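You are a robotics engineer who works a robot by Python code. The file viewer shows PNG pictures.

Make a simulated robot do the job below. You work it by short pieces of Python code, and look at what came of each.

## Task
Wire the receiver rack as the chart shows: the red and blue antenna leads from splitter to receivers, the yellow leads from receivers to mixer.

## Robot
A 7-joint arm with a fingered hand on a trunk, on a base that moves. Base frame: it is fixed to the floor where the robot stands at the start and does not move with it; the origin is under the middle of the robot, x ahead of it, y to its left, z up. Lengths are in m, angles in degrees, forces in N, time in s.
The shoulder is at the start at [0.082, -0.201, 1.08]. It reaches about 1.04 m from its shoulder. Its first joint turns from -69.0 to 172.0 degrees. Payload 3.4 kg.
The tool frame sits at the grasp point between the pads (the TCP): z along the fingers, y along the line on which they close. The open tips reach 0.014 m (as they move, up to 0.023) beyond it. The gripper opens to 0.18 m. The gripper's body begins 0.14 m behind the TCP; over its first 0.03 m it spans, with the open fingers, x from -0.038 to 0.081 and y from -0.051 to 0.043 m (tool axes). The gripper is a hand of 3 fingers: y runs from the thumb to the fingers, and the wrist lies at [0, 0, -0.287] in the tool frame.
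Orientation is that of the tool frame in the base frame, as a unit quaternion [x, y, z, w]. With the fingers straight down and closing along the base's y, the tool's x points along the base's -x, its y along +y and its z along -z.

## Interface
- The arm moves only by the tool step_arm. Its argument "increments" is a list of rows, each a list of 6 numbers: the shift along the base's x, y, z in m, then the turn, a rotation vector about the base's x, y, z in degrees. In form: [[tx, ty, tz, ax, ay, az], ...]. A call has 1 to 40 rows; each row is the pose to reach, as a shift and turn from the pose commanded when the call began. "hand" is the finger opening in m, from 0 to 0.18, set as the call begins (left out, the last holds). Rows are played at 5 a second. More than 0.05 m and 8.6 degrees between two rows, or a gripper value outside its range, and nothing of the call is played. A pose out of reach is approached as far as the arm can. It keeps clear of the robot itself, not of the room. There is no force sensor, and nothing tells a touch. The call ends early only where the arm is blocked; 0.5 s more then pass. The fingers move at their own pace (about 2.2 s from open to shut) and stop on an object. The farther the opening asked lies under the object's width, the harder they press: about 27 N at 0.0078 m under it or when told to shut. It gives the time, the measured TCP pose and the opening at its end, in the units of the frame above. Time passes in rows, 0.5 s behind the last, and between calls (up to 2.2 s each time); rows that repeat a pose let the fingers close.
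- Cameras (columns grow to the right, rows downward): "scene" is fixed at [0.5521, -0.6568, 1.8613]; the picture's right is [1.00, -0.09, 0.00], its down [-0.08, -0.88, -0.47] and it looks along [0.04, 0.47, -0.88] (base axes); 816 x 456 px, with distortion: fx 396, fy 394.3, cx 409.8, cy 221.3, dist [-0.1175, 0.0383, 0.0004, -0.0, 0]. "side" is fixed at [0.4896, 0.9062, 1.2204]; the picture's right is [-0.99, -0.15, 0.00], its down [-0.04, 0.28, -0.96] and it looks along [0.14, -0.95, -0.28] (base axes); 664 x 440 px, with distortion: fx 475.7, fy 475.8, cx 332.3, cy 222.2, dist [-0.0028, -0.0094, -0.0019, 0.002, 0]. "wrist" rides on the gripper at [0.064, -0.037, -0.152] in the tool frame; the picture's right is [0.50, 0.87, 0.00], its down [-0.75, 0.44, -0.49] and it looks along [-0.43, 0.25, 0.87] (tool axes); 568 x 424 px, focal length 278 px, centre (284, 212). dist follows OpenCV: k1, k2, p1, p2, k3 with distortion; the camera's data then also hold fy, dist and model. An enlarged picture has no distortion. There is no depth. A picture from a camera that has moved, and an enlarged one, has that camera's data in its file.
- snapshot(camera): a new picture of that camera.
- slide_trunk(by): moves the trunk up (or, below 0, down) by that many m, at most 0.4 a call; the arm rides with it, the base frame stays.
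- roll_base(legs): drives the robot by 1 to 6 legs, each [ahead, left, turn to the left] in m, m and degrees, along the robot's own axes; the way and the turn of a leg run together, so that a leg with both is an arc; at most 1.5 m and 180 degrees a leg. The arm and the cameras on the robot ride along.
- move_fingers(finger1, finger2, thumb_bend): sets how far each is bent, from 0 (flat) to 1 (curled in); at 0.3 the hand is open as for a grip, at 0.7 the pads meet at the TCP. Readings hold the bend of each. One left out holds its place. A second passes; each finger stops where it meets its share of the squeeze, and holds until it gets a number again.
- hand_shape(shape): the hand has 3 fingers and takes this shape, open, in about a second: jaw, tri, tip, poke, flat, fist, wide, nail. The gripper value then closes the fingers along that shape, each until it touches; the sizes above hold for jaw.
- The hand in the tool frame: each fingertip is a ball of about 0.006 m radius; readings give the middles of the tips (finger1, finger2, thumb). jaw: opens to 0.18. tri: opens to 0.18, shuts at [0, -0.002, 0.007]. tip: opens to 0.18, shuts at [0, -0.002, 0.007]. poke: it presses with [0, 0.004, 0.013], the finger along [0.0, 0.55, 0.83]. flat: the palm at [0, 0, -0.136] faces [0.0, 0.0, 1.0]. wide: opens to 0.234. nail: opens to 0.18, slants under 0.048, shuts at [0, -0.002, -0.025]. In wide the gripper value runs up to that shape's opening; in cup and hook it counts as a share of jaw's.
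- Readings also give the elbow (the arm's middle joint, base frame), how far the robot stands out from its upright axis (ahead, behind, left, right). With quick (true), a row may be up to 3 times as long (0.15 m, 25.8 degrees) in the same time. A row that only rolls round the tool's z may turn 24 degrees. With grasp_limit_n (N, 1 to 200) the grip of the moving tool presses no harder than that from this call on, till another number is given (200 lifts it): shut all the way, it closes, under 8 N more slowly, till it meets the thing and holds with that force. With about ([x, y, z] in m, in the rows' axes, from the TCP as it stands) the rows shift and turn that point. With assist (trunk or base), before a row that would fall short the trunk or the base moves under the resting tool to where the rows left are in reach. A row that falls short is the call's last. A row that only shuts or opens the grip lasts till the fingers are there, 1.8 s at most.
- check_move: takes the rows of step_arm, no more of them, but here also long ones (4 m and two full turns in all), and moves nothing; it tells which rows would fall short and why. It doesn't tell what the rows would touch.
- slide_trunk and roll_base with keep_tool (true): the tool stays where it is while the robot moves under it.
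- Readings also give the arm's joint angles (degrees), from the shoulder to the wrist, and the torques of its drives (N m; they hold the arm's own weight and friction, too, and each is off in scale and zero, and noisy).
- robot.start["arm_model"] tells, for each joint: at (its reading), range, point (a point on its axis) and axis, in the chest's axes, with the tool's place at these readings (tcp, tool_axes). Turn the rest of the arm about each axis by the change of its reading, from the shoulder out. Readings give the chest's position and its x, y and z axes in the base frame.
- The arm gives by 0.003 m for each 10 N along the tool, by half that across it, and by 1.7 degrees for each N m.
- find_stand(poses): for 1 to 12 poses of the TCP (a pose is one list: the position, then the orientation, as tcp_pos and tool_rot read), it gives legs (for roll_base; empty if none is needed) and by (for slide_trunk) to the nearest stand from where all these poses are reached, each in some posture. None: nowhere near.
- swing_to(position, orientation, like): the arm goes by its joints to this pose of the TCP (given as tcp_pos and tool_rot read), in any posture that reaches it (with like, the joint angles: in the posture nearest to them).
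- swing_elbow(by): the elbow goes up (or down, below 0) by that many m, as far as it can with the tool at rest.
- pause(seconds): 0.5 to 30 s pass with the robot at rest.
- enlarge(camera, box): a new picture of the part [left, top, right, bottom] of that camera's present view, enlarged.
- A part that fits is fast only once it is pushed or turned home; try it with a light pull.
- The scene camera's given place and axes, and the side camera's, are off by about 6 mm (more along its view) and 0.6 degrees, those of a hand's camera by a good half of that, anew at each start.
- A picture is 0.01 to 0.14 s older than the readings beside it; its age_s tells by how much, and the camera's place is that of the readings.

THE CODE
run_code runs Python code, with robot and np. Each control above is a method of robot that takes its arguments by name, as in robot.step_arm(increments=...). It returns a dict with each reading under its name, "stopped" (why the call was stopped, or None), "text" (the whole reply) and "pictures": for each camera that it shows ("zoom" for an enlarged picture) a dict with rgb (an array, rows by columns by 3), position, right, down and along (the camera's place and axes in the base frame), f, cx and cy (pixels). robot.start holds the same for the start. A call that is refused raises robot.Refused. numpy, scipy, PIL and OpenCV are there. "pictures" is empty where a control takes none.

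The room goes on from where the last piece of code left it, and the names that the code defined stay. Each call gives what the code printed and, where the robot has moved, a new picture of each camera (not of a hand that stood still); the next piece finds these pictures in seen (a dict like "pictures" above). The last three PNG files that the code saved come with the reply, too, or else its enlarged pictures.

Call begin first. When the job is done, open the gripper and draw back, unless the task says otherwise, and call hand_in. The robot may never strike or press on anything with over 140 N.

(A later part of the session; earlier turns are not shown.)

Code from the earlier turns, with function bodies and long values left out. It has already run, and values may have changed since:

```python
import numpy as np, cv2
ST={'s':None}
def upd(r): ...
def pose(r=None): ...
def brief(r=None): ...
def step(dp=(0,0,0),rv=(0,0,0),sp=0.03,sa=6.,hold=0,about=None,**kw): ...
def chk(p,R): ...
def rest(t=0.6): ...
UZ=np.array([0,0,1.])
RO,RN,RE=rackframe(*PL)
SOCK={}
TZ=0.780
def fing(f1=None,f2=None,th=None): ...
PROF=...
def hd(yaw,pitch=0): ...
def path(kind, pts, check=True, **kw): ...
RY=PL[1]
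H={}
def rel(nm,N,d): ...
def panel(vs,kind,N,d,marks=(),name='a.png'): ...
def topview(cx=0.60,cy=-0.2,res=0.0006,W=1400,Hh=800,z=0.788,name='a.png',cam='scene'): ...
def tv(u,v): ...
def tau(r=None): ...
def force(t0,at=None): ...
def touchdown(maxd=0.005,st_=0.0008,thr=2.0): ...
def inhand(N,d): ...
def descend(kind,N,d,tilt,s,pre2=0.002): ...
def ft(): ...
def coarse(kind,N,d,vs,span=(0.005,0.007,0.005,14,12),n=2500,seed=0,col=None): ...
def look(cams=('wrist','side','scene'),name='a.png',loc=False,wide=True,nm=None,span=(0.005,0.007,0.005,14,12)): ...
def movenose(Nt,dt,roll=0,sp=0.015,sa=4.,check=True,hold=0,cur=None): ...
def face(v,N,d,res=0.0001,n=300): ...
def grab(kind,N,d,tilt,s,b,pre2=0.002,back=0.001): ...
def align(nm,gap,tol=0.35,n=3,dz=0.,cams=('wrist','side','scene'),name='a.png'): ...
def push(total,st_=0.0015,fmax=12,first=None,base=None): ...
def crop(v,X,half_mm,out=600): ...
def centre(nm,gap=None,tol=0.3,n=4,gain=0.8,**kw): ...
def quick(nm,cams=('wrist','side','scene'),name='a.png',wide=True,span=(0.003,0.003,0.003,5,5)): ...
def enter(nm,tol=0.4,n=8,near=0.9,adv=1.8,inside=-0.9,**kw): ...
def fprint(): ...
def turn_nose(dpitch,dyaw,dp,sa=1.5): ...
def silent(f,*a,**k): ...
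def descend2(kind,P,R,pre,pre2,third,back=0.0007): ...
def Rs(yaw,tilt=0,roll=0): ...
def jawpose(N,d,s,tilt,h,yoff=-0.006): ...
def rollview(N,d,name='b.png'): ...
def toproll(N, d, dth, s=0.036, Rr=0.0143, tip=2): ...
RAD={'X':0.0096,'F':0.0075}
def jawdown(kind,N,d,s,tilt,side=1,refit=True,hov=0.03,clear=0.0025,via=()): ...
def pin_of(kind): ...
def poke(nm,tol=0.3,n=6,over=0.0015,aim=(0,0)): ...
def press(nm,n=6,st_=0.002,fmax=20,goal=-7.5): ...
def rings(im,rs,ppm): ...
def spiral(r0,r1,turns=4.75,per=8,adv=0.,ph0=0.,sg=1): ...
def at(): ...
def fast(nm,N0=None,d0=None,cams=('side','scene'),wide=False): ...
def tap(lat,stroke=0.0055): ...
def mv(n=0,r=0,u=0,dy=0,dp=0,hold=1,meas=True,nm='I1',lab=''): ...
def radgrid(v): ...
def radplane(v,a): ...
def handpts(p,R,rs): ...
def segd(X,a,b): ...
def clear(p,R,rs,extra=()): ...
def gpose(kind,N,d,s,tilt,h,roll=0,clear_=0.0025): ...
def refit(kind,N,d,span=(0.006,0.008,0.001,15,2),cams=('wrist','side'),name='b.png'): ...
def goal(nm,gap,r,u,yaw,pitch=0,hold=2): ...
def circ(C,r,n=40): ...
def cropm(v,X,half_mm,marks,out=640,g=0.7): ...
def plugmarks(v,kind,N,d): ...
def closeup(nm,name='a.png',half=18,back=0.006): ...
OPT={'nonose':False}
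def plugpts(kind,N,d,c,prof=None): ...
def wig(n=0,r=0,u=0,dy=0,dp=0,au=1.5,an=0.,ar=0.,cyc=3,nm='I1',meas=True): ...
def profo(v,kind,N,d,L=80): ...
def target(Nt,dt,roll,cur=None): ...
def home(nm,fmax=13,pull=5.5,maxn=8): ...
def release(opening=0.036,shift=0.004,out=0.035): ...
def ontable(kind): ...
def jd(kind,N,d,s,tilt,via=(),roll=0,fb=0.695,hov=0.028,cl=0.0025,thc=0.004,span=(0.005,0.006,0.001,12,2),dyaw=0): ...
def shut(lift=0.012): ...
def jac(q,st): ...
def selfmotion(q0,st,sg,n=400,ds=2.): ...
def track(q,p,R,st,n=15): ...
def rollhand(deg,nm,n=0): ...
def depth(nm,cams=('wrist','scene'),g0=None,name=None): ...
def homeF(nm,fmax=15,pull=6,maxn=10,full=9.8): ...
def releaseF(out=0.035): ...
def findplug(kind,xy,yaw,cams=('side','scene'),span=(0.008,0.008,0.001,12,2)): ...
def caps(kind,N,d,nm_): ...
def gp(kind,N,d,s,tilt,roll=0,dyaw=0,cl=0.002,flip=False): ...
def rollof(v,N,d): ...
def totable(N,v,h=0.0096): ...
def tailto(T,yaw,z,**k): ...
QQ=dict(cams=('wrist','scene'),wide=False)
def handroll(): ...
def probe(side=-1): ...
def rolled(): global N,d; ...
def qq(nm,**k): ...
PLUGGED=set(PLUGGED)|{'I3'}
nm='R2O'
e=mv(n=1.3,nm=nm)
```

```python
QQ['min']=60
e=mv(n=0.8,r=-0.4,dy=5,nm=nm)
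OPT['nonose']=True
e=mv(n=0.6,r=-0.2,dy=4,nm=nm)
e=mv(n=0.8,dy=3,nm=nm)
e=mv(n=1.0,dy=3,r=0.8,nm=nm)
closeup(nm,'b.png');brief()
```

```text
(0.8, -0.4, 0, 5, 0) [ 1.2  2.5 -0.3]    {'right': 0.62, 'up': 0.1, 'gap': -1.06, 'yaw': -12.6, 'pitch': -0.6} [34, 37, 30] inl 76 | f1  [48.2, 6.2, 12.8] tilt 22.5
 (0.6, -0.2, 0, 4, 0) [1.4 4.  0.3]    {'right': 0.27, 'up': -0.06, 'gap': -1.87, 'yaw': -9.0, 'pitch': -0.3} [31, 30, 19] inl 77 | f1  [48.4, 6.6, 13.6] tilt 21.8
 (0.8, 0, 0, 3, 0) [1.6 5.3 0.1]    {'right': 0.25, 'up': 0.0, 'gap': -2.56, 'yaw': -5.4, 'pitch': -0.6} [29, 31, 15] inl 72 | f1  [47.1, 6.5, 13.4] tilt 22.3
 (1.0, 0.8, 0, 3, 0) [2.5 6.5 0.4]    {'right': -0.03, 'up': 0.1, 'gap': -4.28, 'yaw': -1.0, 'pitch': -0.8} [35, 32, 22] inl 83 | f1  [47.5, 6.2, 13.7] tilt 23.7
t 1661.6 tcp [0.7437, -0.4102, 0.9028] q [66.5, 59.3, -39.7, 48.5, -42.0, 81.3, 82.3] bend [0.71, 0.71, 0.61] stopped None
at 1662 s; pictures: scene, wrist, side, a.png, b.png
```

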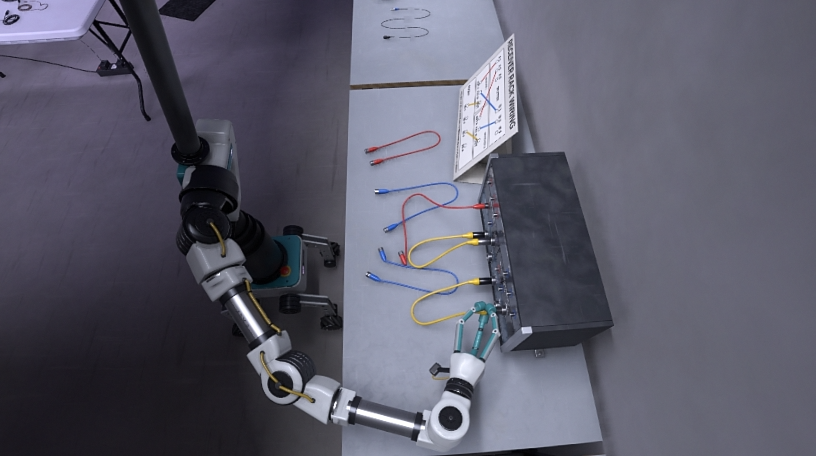

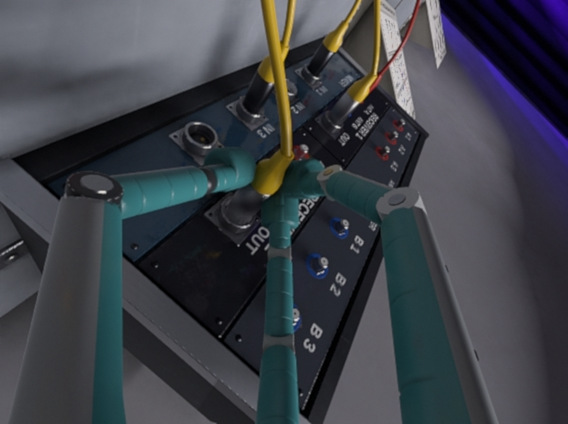

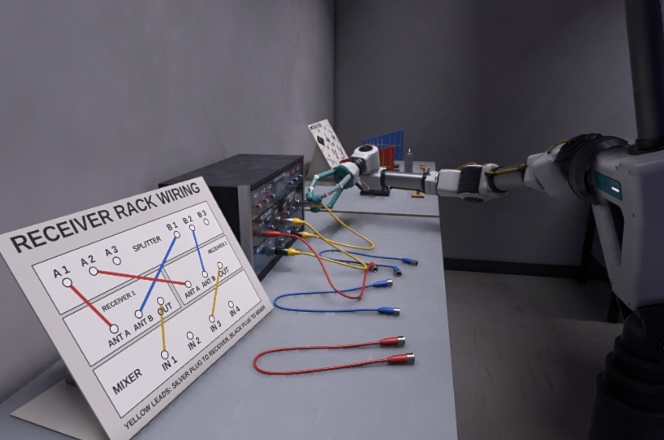

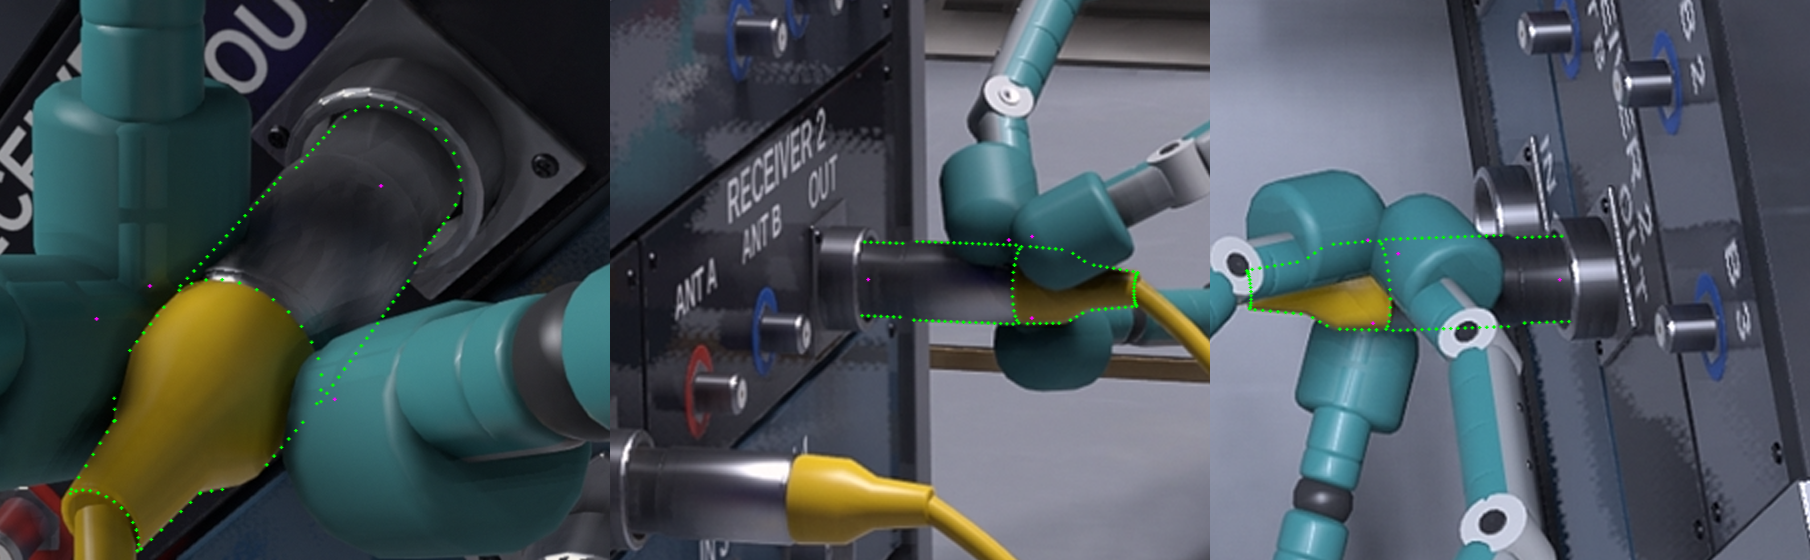

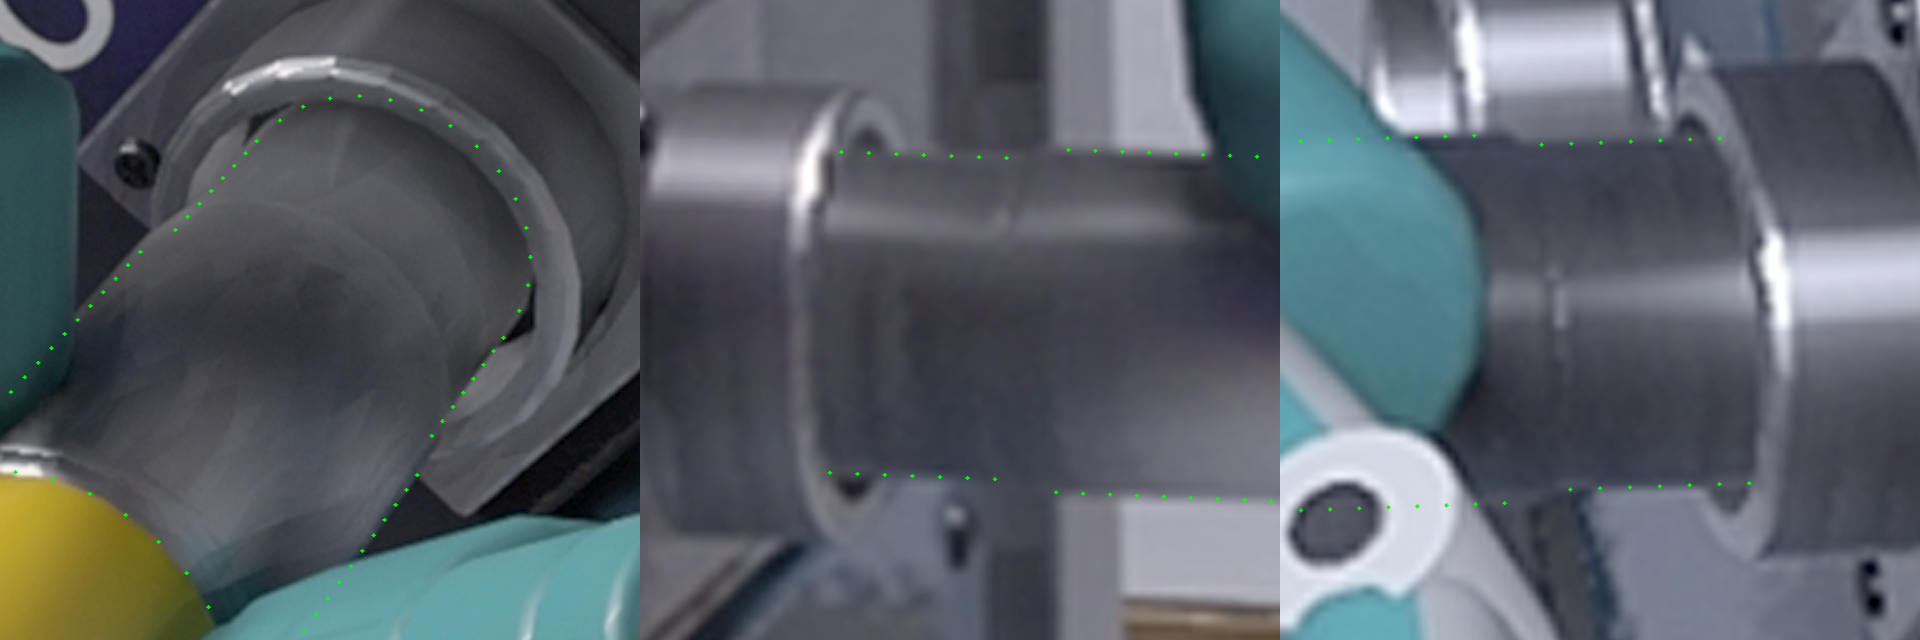

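```python
e=mv(n=0.5,r=0.6,dy=0.3,nm=nm)
H['t0']=tau()
ok=home(nm);brief()
if ok:
    PLUGGED.add(nm)
    fing(0.69,0.69,0.585);ft();fprint();p,R=pose()
    step(R[:,1]*0.001-RN*0.001,sp=0.002,hold=1);fprint()
    step(-R[:,2]*0.02,sp=0.005);fprint()
    step(-R[:,2]*0.02-RN*0.015,sp=0.008);fprint();brief()
```

```text
(0.5, 0.6, 0, 0.3, 0) [2.  6.4 0.6]    {'right': -0.13, 'up': 0.05, 'gap': -4.87, 'yaw': 0.3, 'pitch': -0.9} [44, 39, 18] inl 90 | f1  [48.5, 7.6, 13.3] tilt 24.6
 (2, 0, 0, 0, 0) [-0.1  0.1  0.5]
 (2, 0, 0, 0, 0) [0.1 0.4 0.3]
 (2, 0, 0, 0, 0) [ 4.4  0.3 -0.3]
 (2, 0, 0, 0, 0) [10.4  0.1 -0. ]
 (2, 0, 0, 0, 0) [16.7  0.3 -0.8]
    {'right': -0.25, 'up': -0.09, 'gap': -8.41, 'yaw': 0.2, 'pitch': -0.1} [42, 21, 11] inl 72 | f1  [45.4, 5.6, 11.1] tilt 24.0
 (np.float64(-6.946518808621644), 0, 0, 0, 0) [-4.3 -0.2 -0. ]
 (-1.0, 0, 0, 0, 0) [-7.5 -0.4 -0.2]
    {'right': -0.4, 'up': -0.05, 'gap': -8.26, 'yaw': 0.4, 'pitch': -0.1} [37, 23, 17] inl 72 | f1  [48.1, 6.5, 10.9] tilt 24.7
HOLDS
 (np.float64(3.578544967818378), 0, 0, 0, 0) [ 2.  -0.7  0.4]
t 1673.7 tcp [0.7475, -0.4104, 0.9014] q [68.0, 58.1, -40.4, 46.0, -42.4, 82.5, 81.6] bend [0.71, 0.71, 0.61] stopped None
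  t 1674.7 [0.69, 0.69, 0.58] [[6.8, 3.6, 6.9], [-7.4, 3.5, 6.7], [0.4, -32.5, 7.5]] pair 36.7 h [121.9 124.2  88.7]
   F(back,right,up) [-0.   0.2  0.5] [[0.0068, 0.0036, 0.0069], [0.0004, -0.0325, 0.0075]]
   F(back,right,up) [ 0.2 -0.1  0.5] [[0.0068, 0.0036, 0.0069], [0.0, -0.0335, 0.0068]]
   F(back,right,up) [-0.6 -0.1  0.9] [[0.0068, 0.0036, 0.0069], [0.0, -0.0335, 0.0068]]
   F(back,right,up) [-1.6 -1.8  0.4] [[0.0068, 0.0036, 0.0069], [0.0, -0.0335, 0.0068]]
t 1678.5 tcp [0.7154, -0.443, 0.9148] q [65.2, 62.9, -38.5, 48.0, -40.0, 85.0, 81.3] bend [0.69, 0.69, 0.58] stopped None
at 1678 s; pictures: scene, wrist, side, a.png
```

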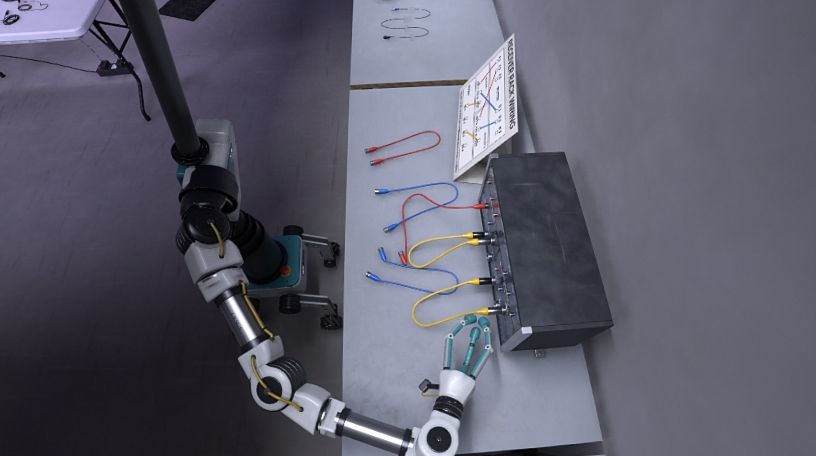

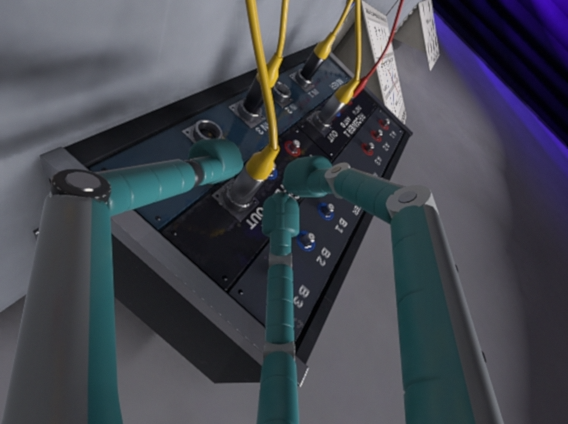

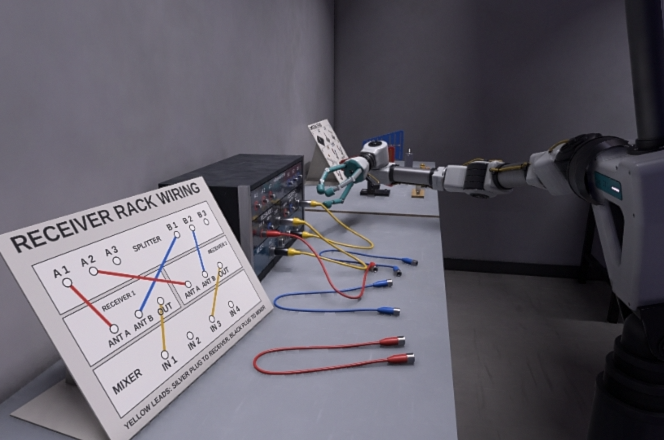

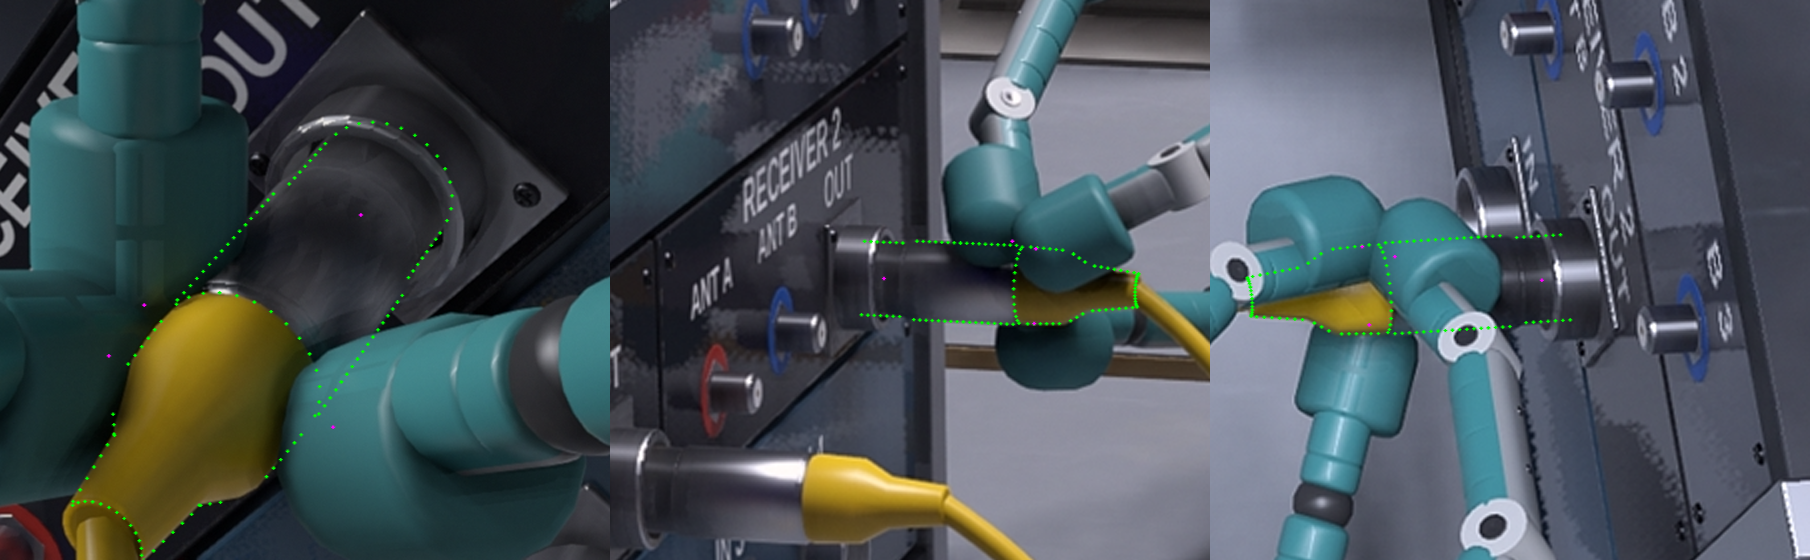

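```python
step(RE*0.02-RN*0.02,sp=0.008)
path('0',[(np.array([0.64,-0.50,0.96]),Rs(0,20,30))],sp=0.015,sa=4);brief()
r=upd(robot.slide_trunk(by=0.17,keep_tool=True));brief()
path('0',[(np.array([0.56,-0.60,0.98]),Rs(40,10,0))]);rest();brief()
OPT['nonose']=True
for n_ in ('I1','R1O','I3','R2O','R1A'): print(n_,depth(n_,cams=('side','scene')))
OPT['nonose']=False
im=topview(0.61,-0.15,0.0006,1400,800,name='a.png')
print(PROF['F'],RAD)
```

```text
t 1683.2 tcp [0.6404, -0.5008, 0.9594] q [87.9, 73.6, -46.5, 62.6, -74.4, 97.1, 87.4] bend [0.69, 0.69, 0.58] stopped None
t 1686.1 tcp [0.6415, -0.4998, 0.9582] q [64.6, 67.4, -54.8, 53.5, -69.7, 80.1, 74.8] bend [0.69, 0.69, 0.58] stopped None
t 1689.1 tcp [0.5604, -0.6003, 0.9824] q [77.5, 72.9, -60.9, 59.1, -93.5, 94.2, 35.3] bend [0.69, 0.69, 0.58] stopped None
I1 8.53
R1O 8.45
I3 8.59
R2O 8.46
R1A 9.69
{'seg': [(0.8, 7.65, 11.0, 7.65), (12.8, 7.1, 31.5, 7.1), (33, 6.85, 43.6, 3.6)], 'circ': [(0, 7.6, 'f'), (11.9, 7.2, 's'), (44, 3.45, 'r')], 'L': 44} {'X': 0.0096, 'F': 0.0071}
at 1689 s; pictures: scene, wrist, side, a.png
```

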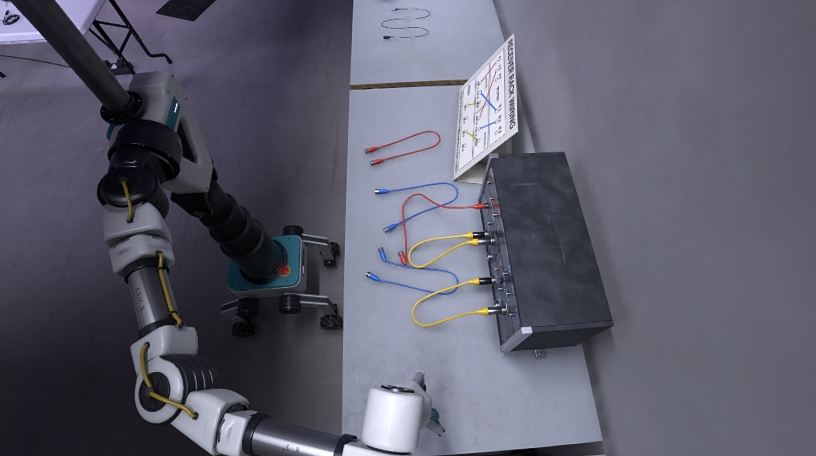

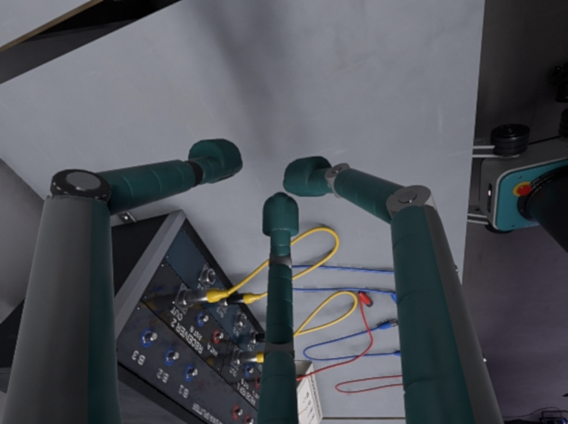

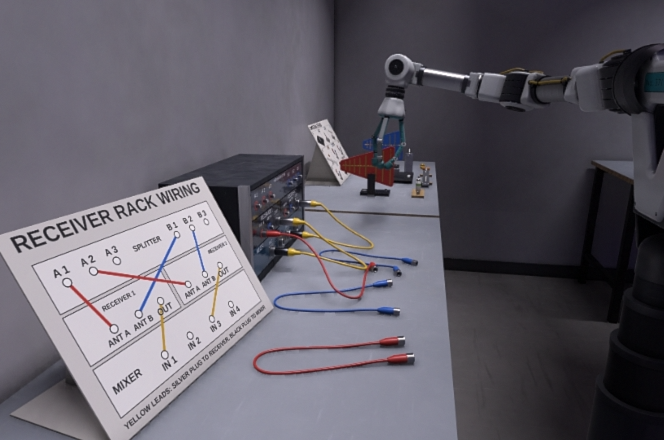

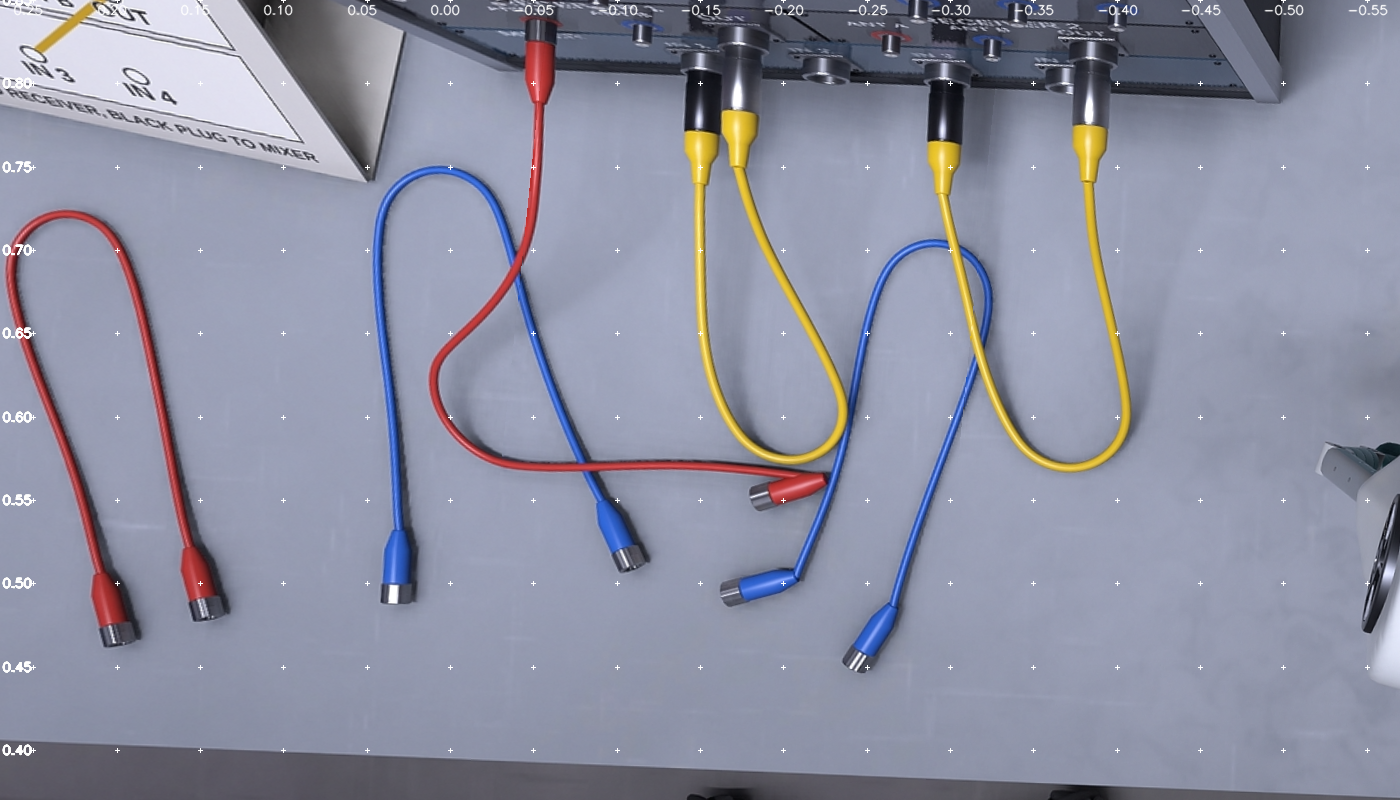

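```python
N,d,vs=findplug('F',(0.45,-0.24),147);panel(vs,'F',N,d,[],'c.png')
r=jd('F',N,d,0.027,32,via=[(np.array([0.50,-0.42,0.95]),Rs(90,20))],fb=0.695,hov=0.028)
```

```text
fit N [ 0.4505 -0.2413  0.7871] yaw,pitch [146.4   0.1] sd [0.04 0.06 0.05 0.12 0.12] n [84, 61] inl 121
t 1695.6 tcp [0.4701, -0.2688, 0.8257] q [62.4, 51.7, -68.7, 71.8, -81.6, 101.5, -37.8] bend [0.69, 0.69, 0.59] stopped None
fit N [ 0.4535 -0.2431  0.7879] yaw,pitch [146.4   0.3] sd [0.48 0.25 0.38 0.13 0.33] n [57] inl 61
down 4.0 F [-0.7 -0.7  3.2] tips h [ 6.3 14.   9.9]
fit N [ 0.4531 -0.2427  0.7879] yaw,pitch [146.4   0.5] sd [0.54 0.26 0.31 0.12 0.28] n [64] inl 71
  tips (s,left,up) f1 [37.1, 15.9, -0.4] f2 [21.8, 14.8, 7.6] th [27.5, -19.4, 3.6] rel tilt 31.6 t 1702.9
at 1703 s; pictures: scene, wrist, side, c.png, b.png, a.png
```

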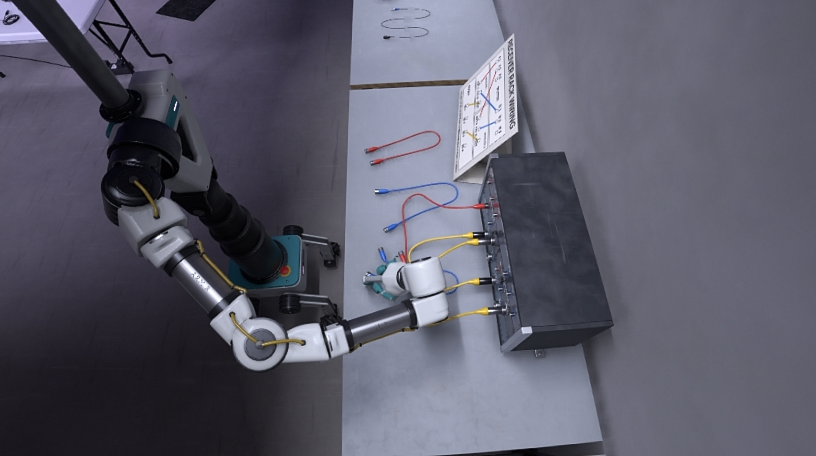

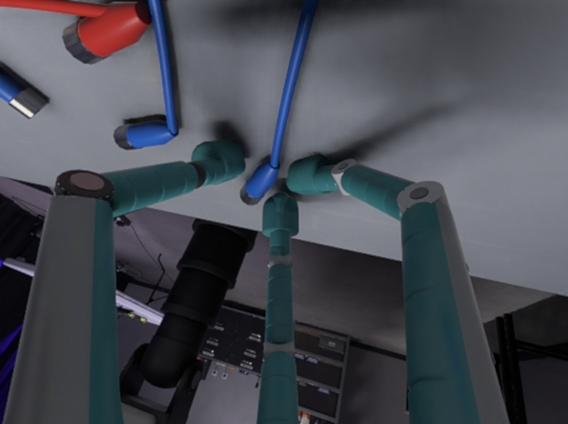

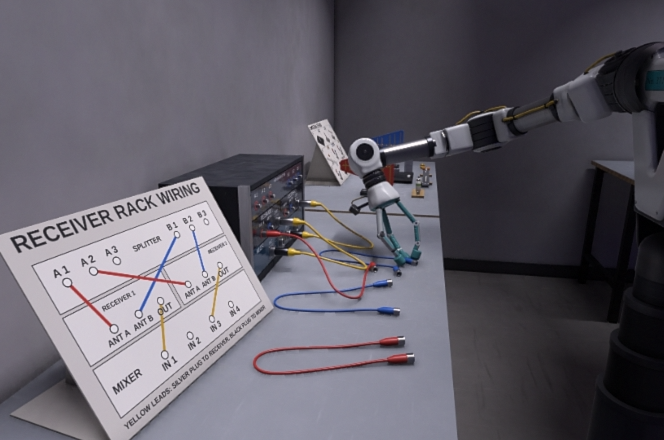

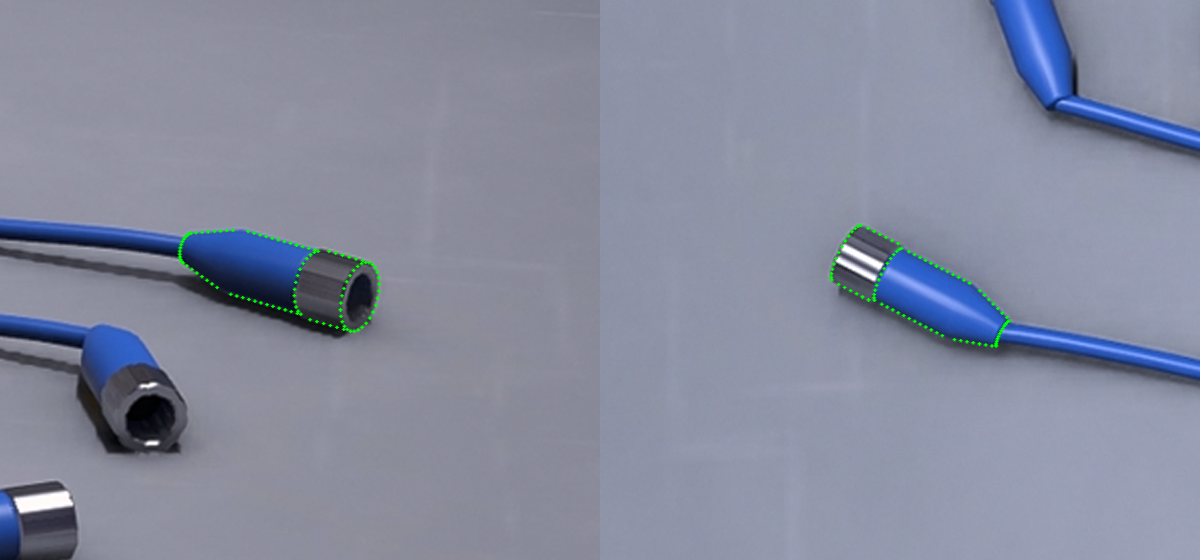

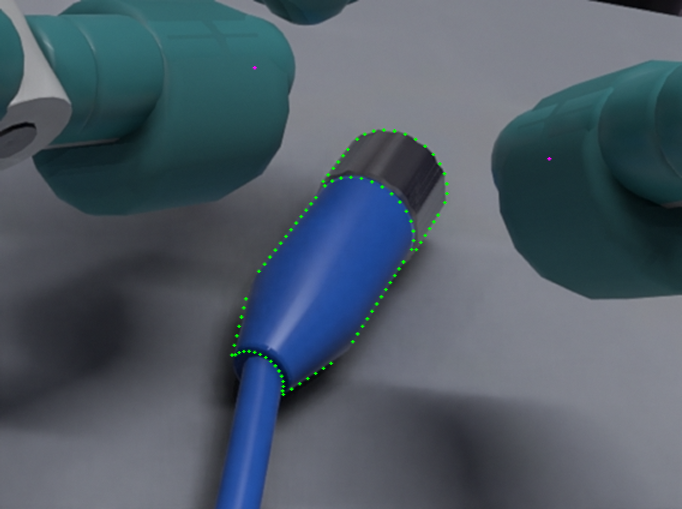

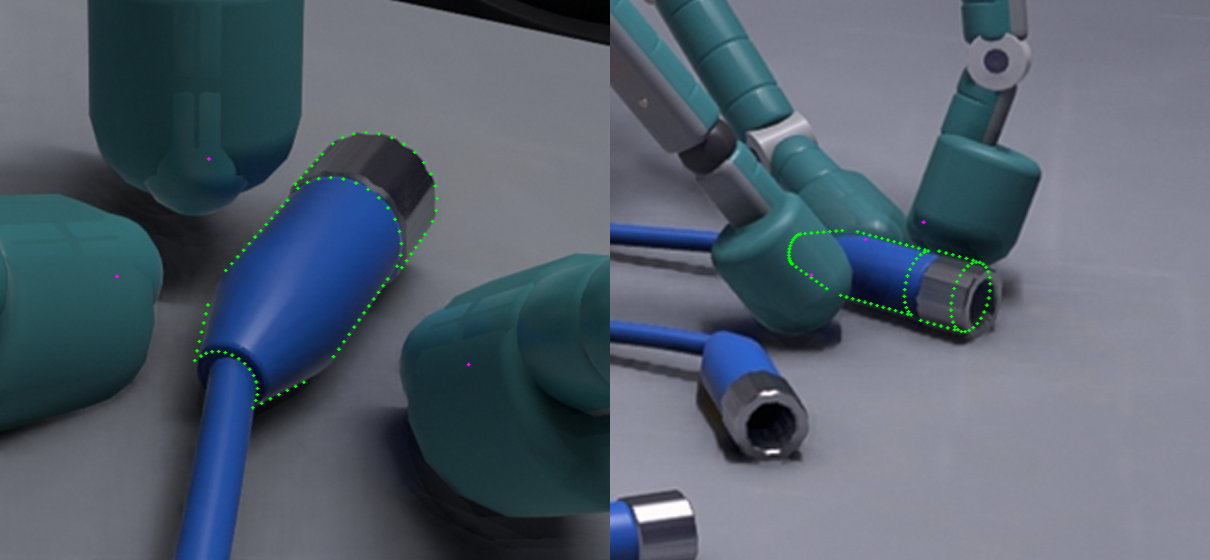

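```python
N,d=shut()
```

```text
t 1706.2 [0.71, 0.71, 0.63] [[2.7, 2.3, 7.1], [-4.0, 1.4, 7.1], [-0.2, -17.0, 3.7]] pair 19.8 h [ 9.2 12.7 13.6]
fit N [ 0.449  -0.2391  0.7972] yaw,pitch [136.7   4.1] sd [1.84 0.87 1.05 0.22 0.9 ] n [23] inl 27
  tips (s,left,up) f1 [35.3, 10.1, 6.7] f2 [29.6, 8.9, 9.5] th [31.3, -10.1, 10.5] rel tilt 27.5 t 1708.6
  t 1708.6 [0.71, 0.71, 0.63] [[2.1, 3.6, 7.1], [-4.0, 1.4, 7.1], [-0.2, -17.0, 3.7]] pair 21.0 h [21.4 24.6 25.5]
at 1709 s; pictures: scene, wrist, side, a.png
```

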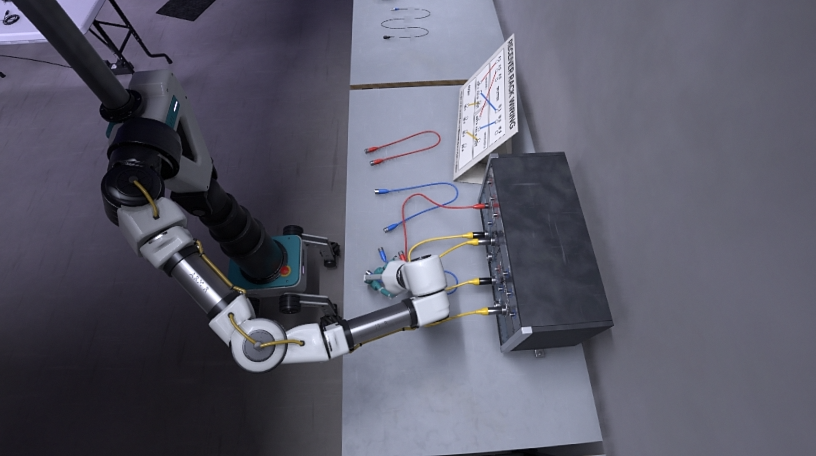

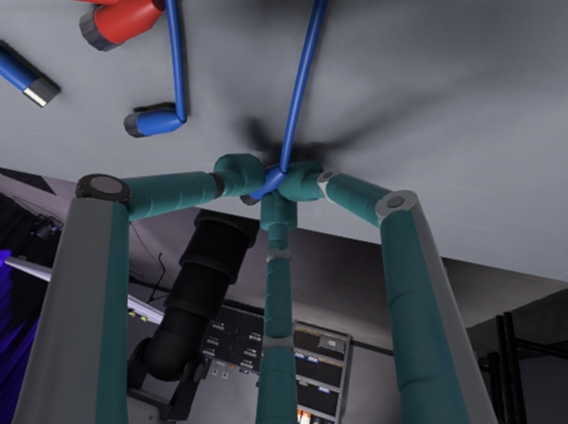

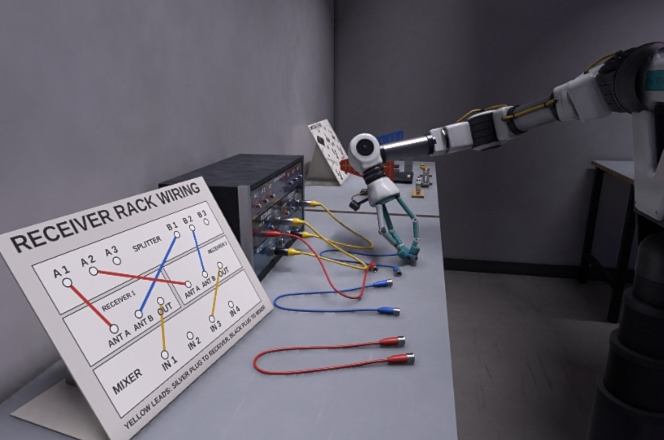

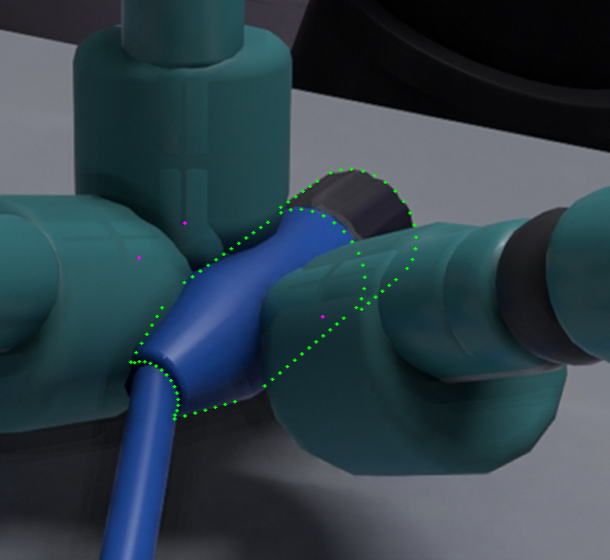

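```python
N,d=look(cams=('wrist','side'),span=(0.005,0.005,0.005,8,8))
```

```text
fit N [ 0.4524 -0.2416  0.7998] yaw,pitch [138.1   2.9] sd [0.09 0.24 0.11 0.35 0.28] n [16, 35] inl 42
  tips (s,left,up) f1 [31.2, 11.5, 3.1] f2 [25.6, 10.1, 6.1] th [27.7, -8.9, 7.1] rel tilt 28.8 t 1708.6
at 1709 s; pictures: a.png
```

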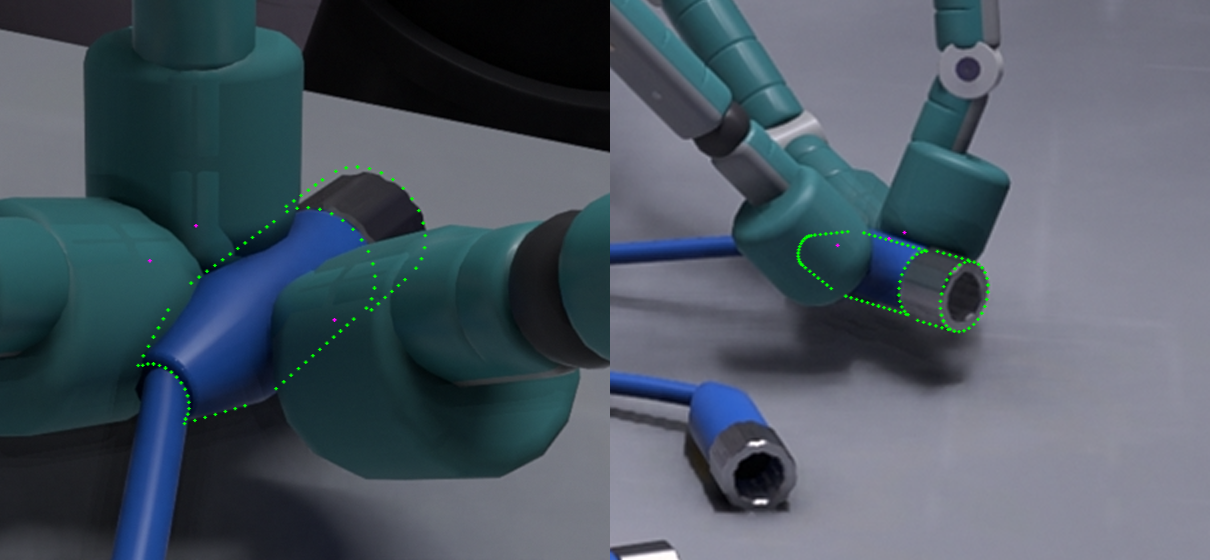

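```python
tailto((0.44,-0.28),130,0.87,sp=0.012)
tailto((0.43,-0.33),90,0.98,sp=0.015,sa=5)
tailto((0.44,-0.38),45,1.08,sp=0.015,sa=5,hold=1);rest();brief();ft()
im=topview(0.58,-0.28,0.0006,1100,800,name='b.png')
N,d=look(cams=('wrist','side'),span=(0.004,0.004,0.004,6,8))
```

```text
t 1717.2 tcp [0.4421, -0.3671, 1.0897] q [66.4, 95.6, -51.6, 108.2, -65.2, 78.4, 50.5] bend [0.71, 0.71, 0.63] stopped None
  t 1717.2 [0.71, 0.71, 0.63] [[1.4, 2.5, 6.8], [-4.2, 0.8, 7.5], [-0.7, -18.7, 5.0]] pair 21.4 h [303.1 305.2 305.6]
fit N [ 0.4719 -0.3511  1.0794] yaw,pitch [42.5 -0.5] sd [0.09 0.09 0.06 0.16 0.15] n [31, 20] inl 53
  tips (s,left,up) f1 [31.2, 11.2, 3.4] f2 [25.8, 10.5, 5.6] th [26.3, -9.4, 5.9] rel tilt 29.2 t 1717.2
at 1719 s; pictures: scene, wrist, side, b.png, a.png
```

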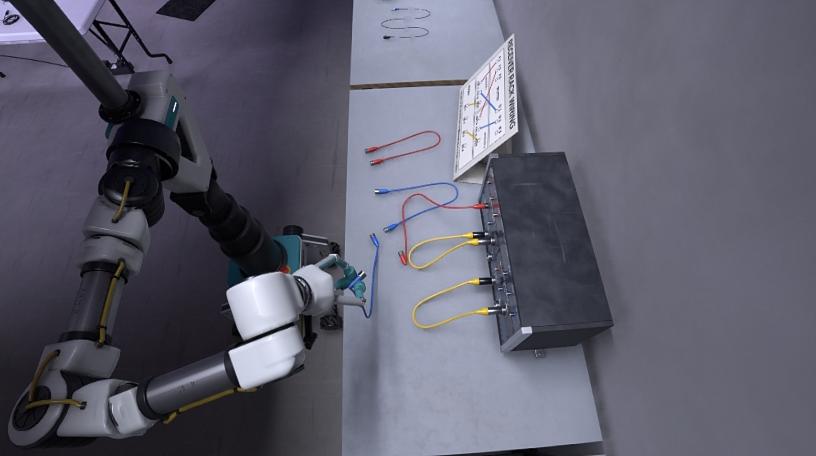

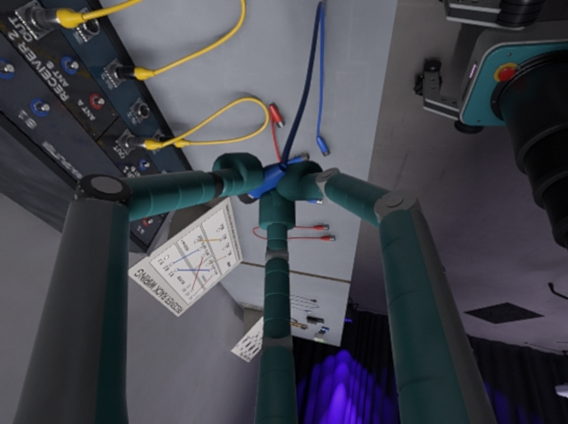

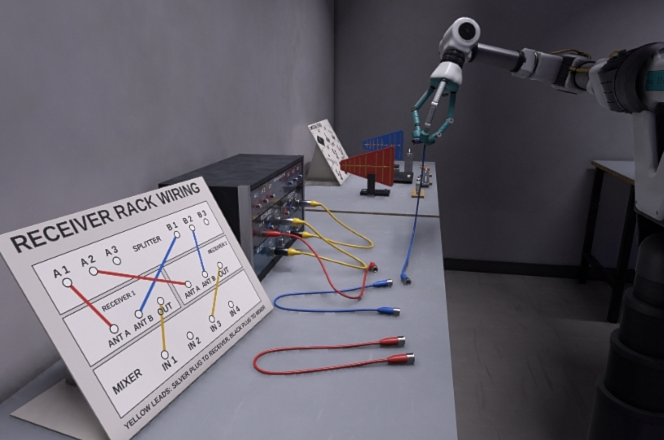

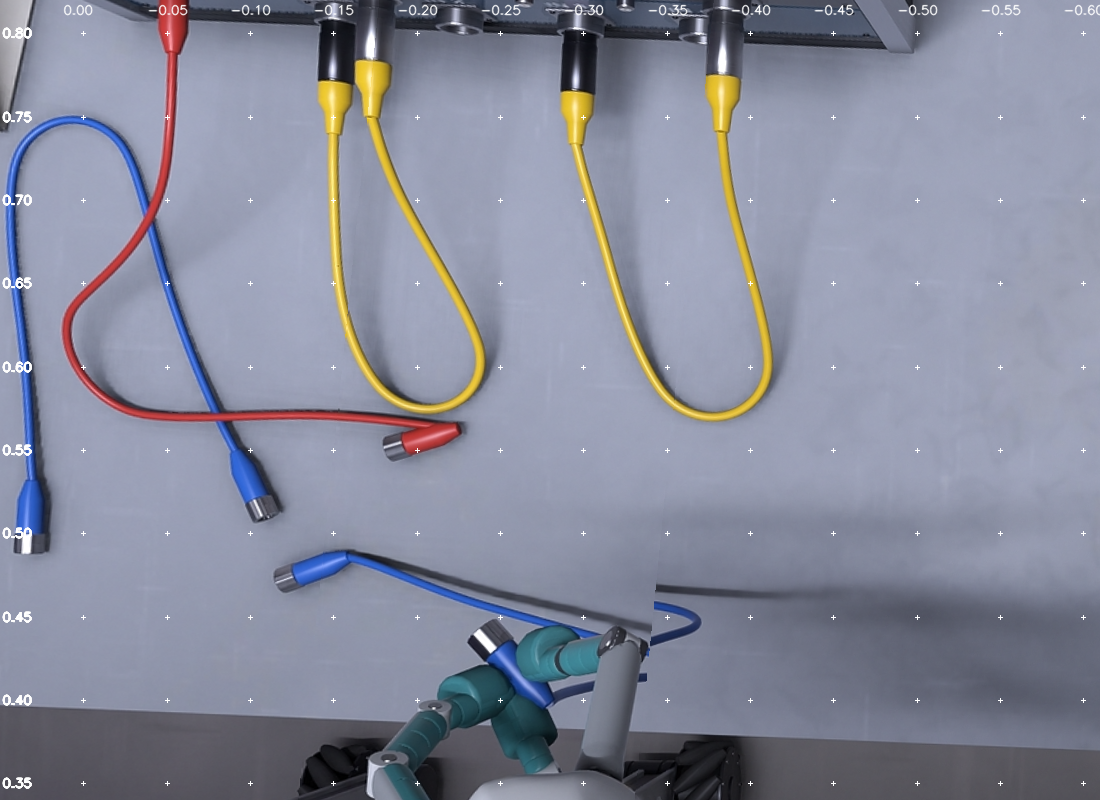

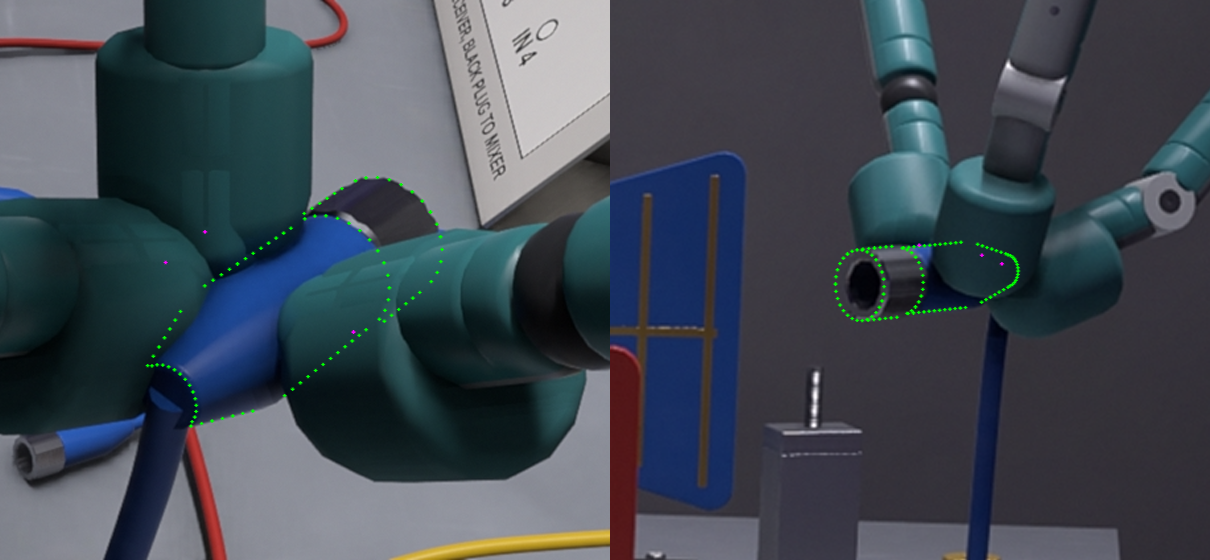

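```python
nm='R2B'
tailto((0.50,-0.50),15,1.04,sp=0.015,sa=5);brief()
tailto((0.58,-0.50),0,0.96,sp=0.015,sa=5);brief()
tailto((0.66,-0.38),RY,0.925,sp=0.015,sa=5,hold=1);rest();brief()
im=topview(0.58,-0.28,0.0006,1100,800,name='b.png')
N,d=look(cams=('wrist','side','scene'),span=(0.004,0.004,0.004,6,8));print(handroll())
for ro in (-10,0,10,20):
    for g in (0.0,0.0105):
        p,R=target(SOCK[nm]+RN*g,hd(RY),ro);print(ro,g,clear(p,R,(0.003,0.005,0.018)))
```

```text
t 1722.1 tcp [0.5088, -0.4875, 1.0505] q [63.7, 96.6, -55.2, 96.9, -73.3, 68.5, 63.7] bend [0.7, 0.71, 0.68] stopped None
t 1725.0 tcp [0.5909, -0.4929, 0.9701] q [60.8, 84.1, -55.9, 90.7, -90.2, 62.9, 83.9] bend [0.7, 0.71, 0.73] stopped None
t 1728.5 tcp [0.6707, -0.3721, 0.9347] q [67.3, 66.1, -60.9, 88.8, -105.9, 66.1, 101.9] bend [0.7, 0.71, 0.73] stopped None
fit N [ 0.7067 -0.3917  0.9246] yaw,pitch [-3.5  6.2] sd [0.67 0.24 0.62 0.9  0.63] n [9, 0, 1] inl 14
  tips (s,left,up) f1 [35.7, 21.0, 5.8] f2 [30.8, 20.8, 9.1] th [33.7, 14.0, 10.0] rel tilt 22.7 t 1728.5
2.0
-10 0.0 {'R2B': 17.2, 'R2A': 21.8, 'rack': 22.0, 'R2O': 25.0}
-10 0.0105 {'R2B': 7.2, 'rack': 11.5, 'R2A': 15.3, 'R2O': 25.0}
0 0.0 {'R2B': 17.2, 'R2O': 20.9, 'rack': 22.0, 'B1': 24.4}
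0 0.0105 {'R2B': 7.2, 'rack': 11.5, 'B1': 17.5, 'R2A': 20.3}
10 0.0 {'R2O': 15.4, 'B1': 16.9, 'R2B': 17.2, 'rack': 22.0}
10 0.0105 {'R2B': 7.2, 'B1': 7.9, 'rack': 11.5, 'R2O': 15.4}
20 0.0 {'R2O': 8.6, 'B1': 14.1, 'R2B': 17.2, 'R2Oc': 19.5}
20 0.0105 {'B1': 3.6, 'R2B': 7.2, 'R2O': 8.6, 'rack': 11.5}
at 1729 s; pictures: scene, wrist, side, b.png, a.png
```

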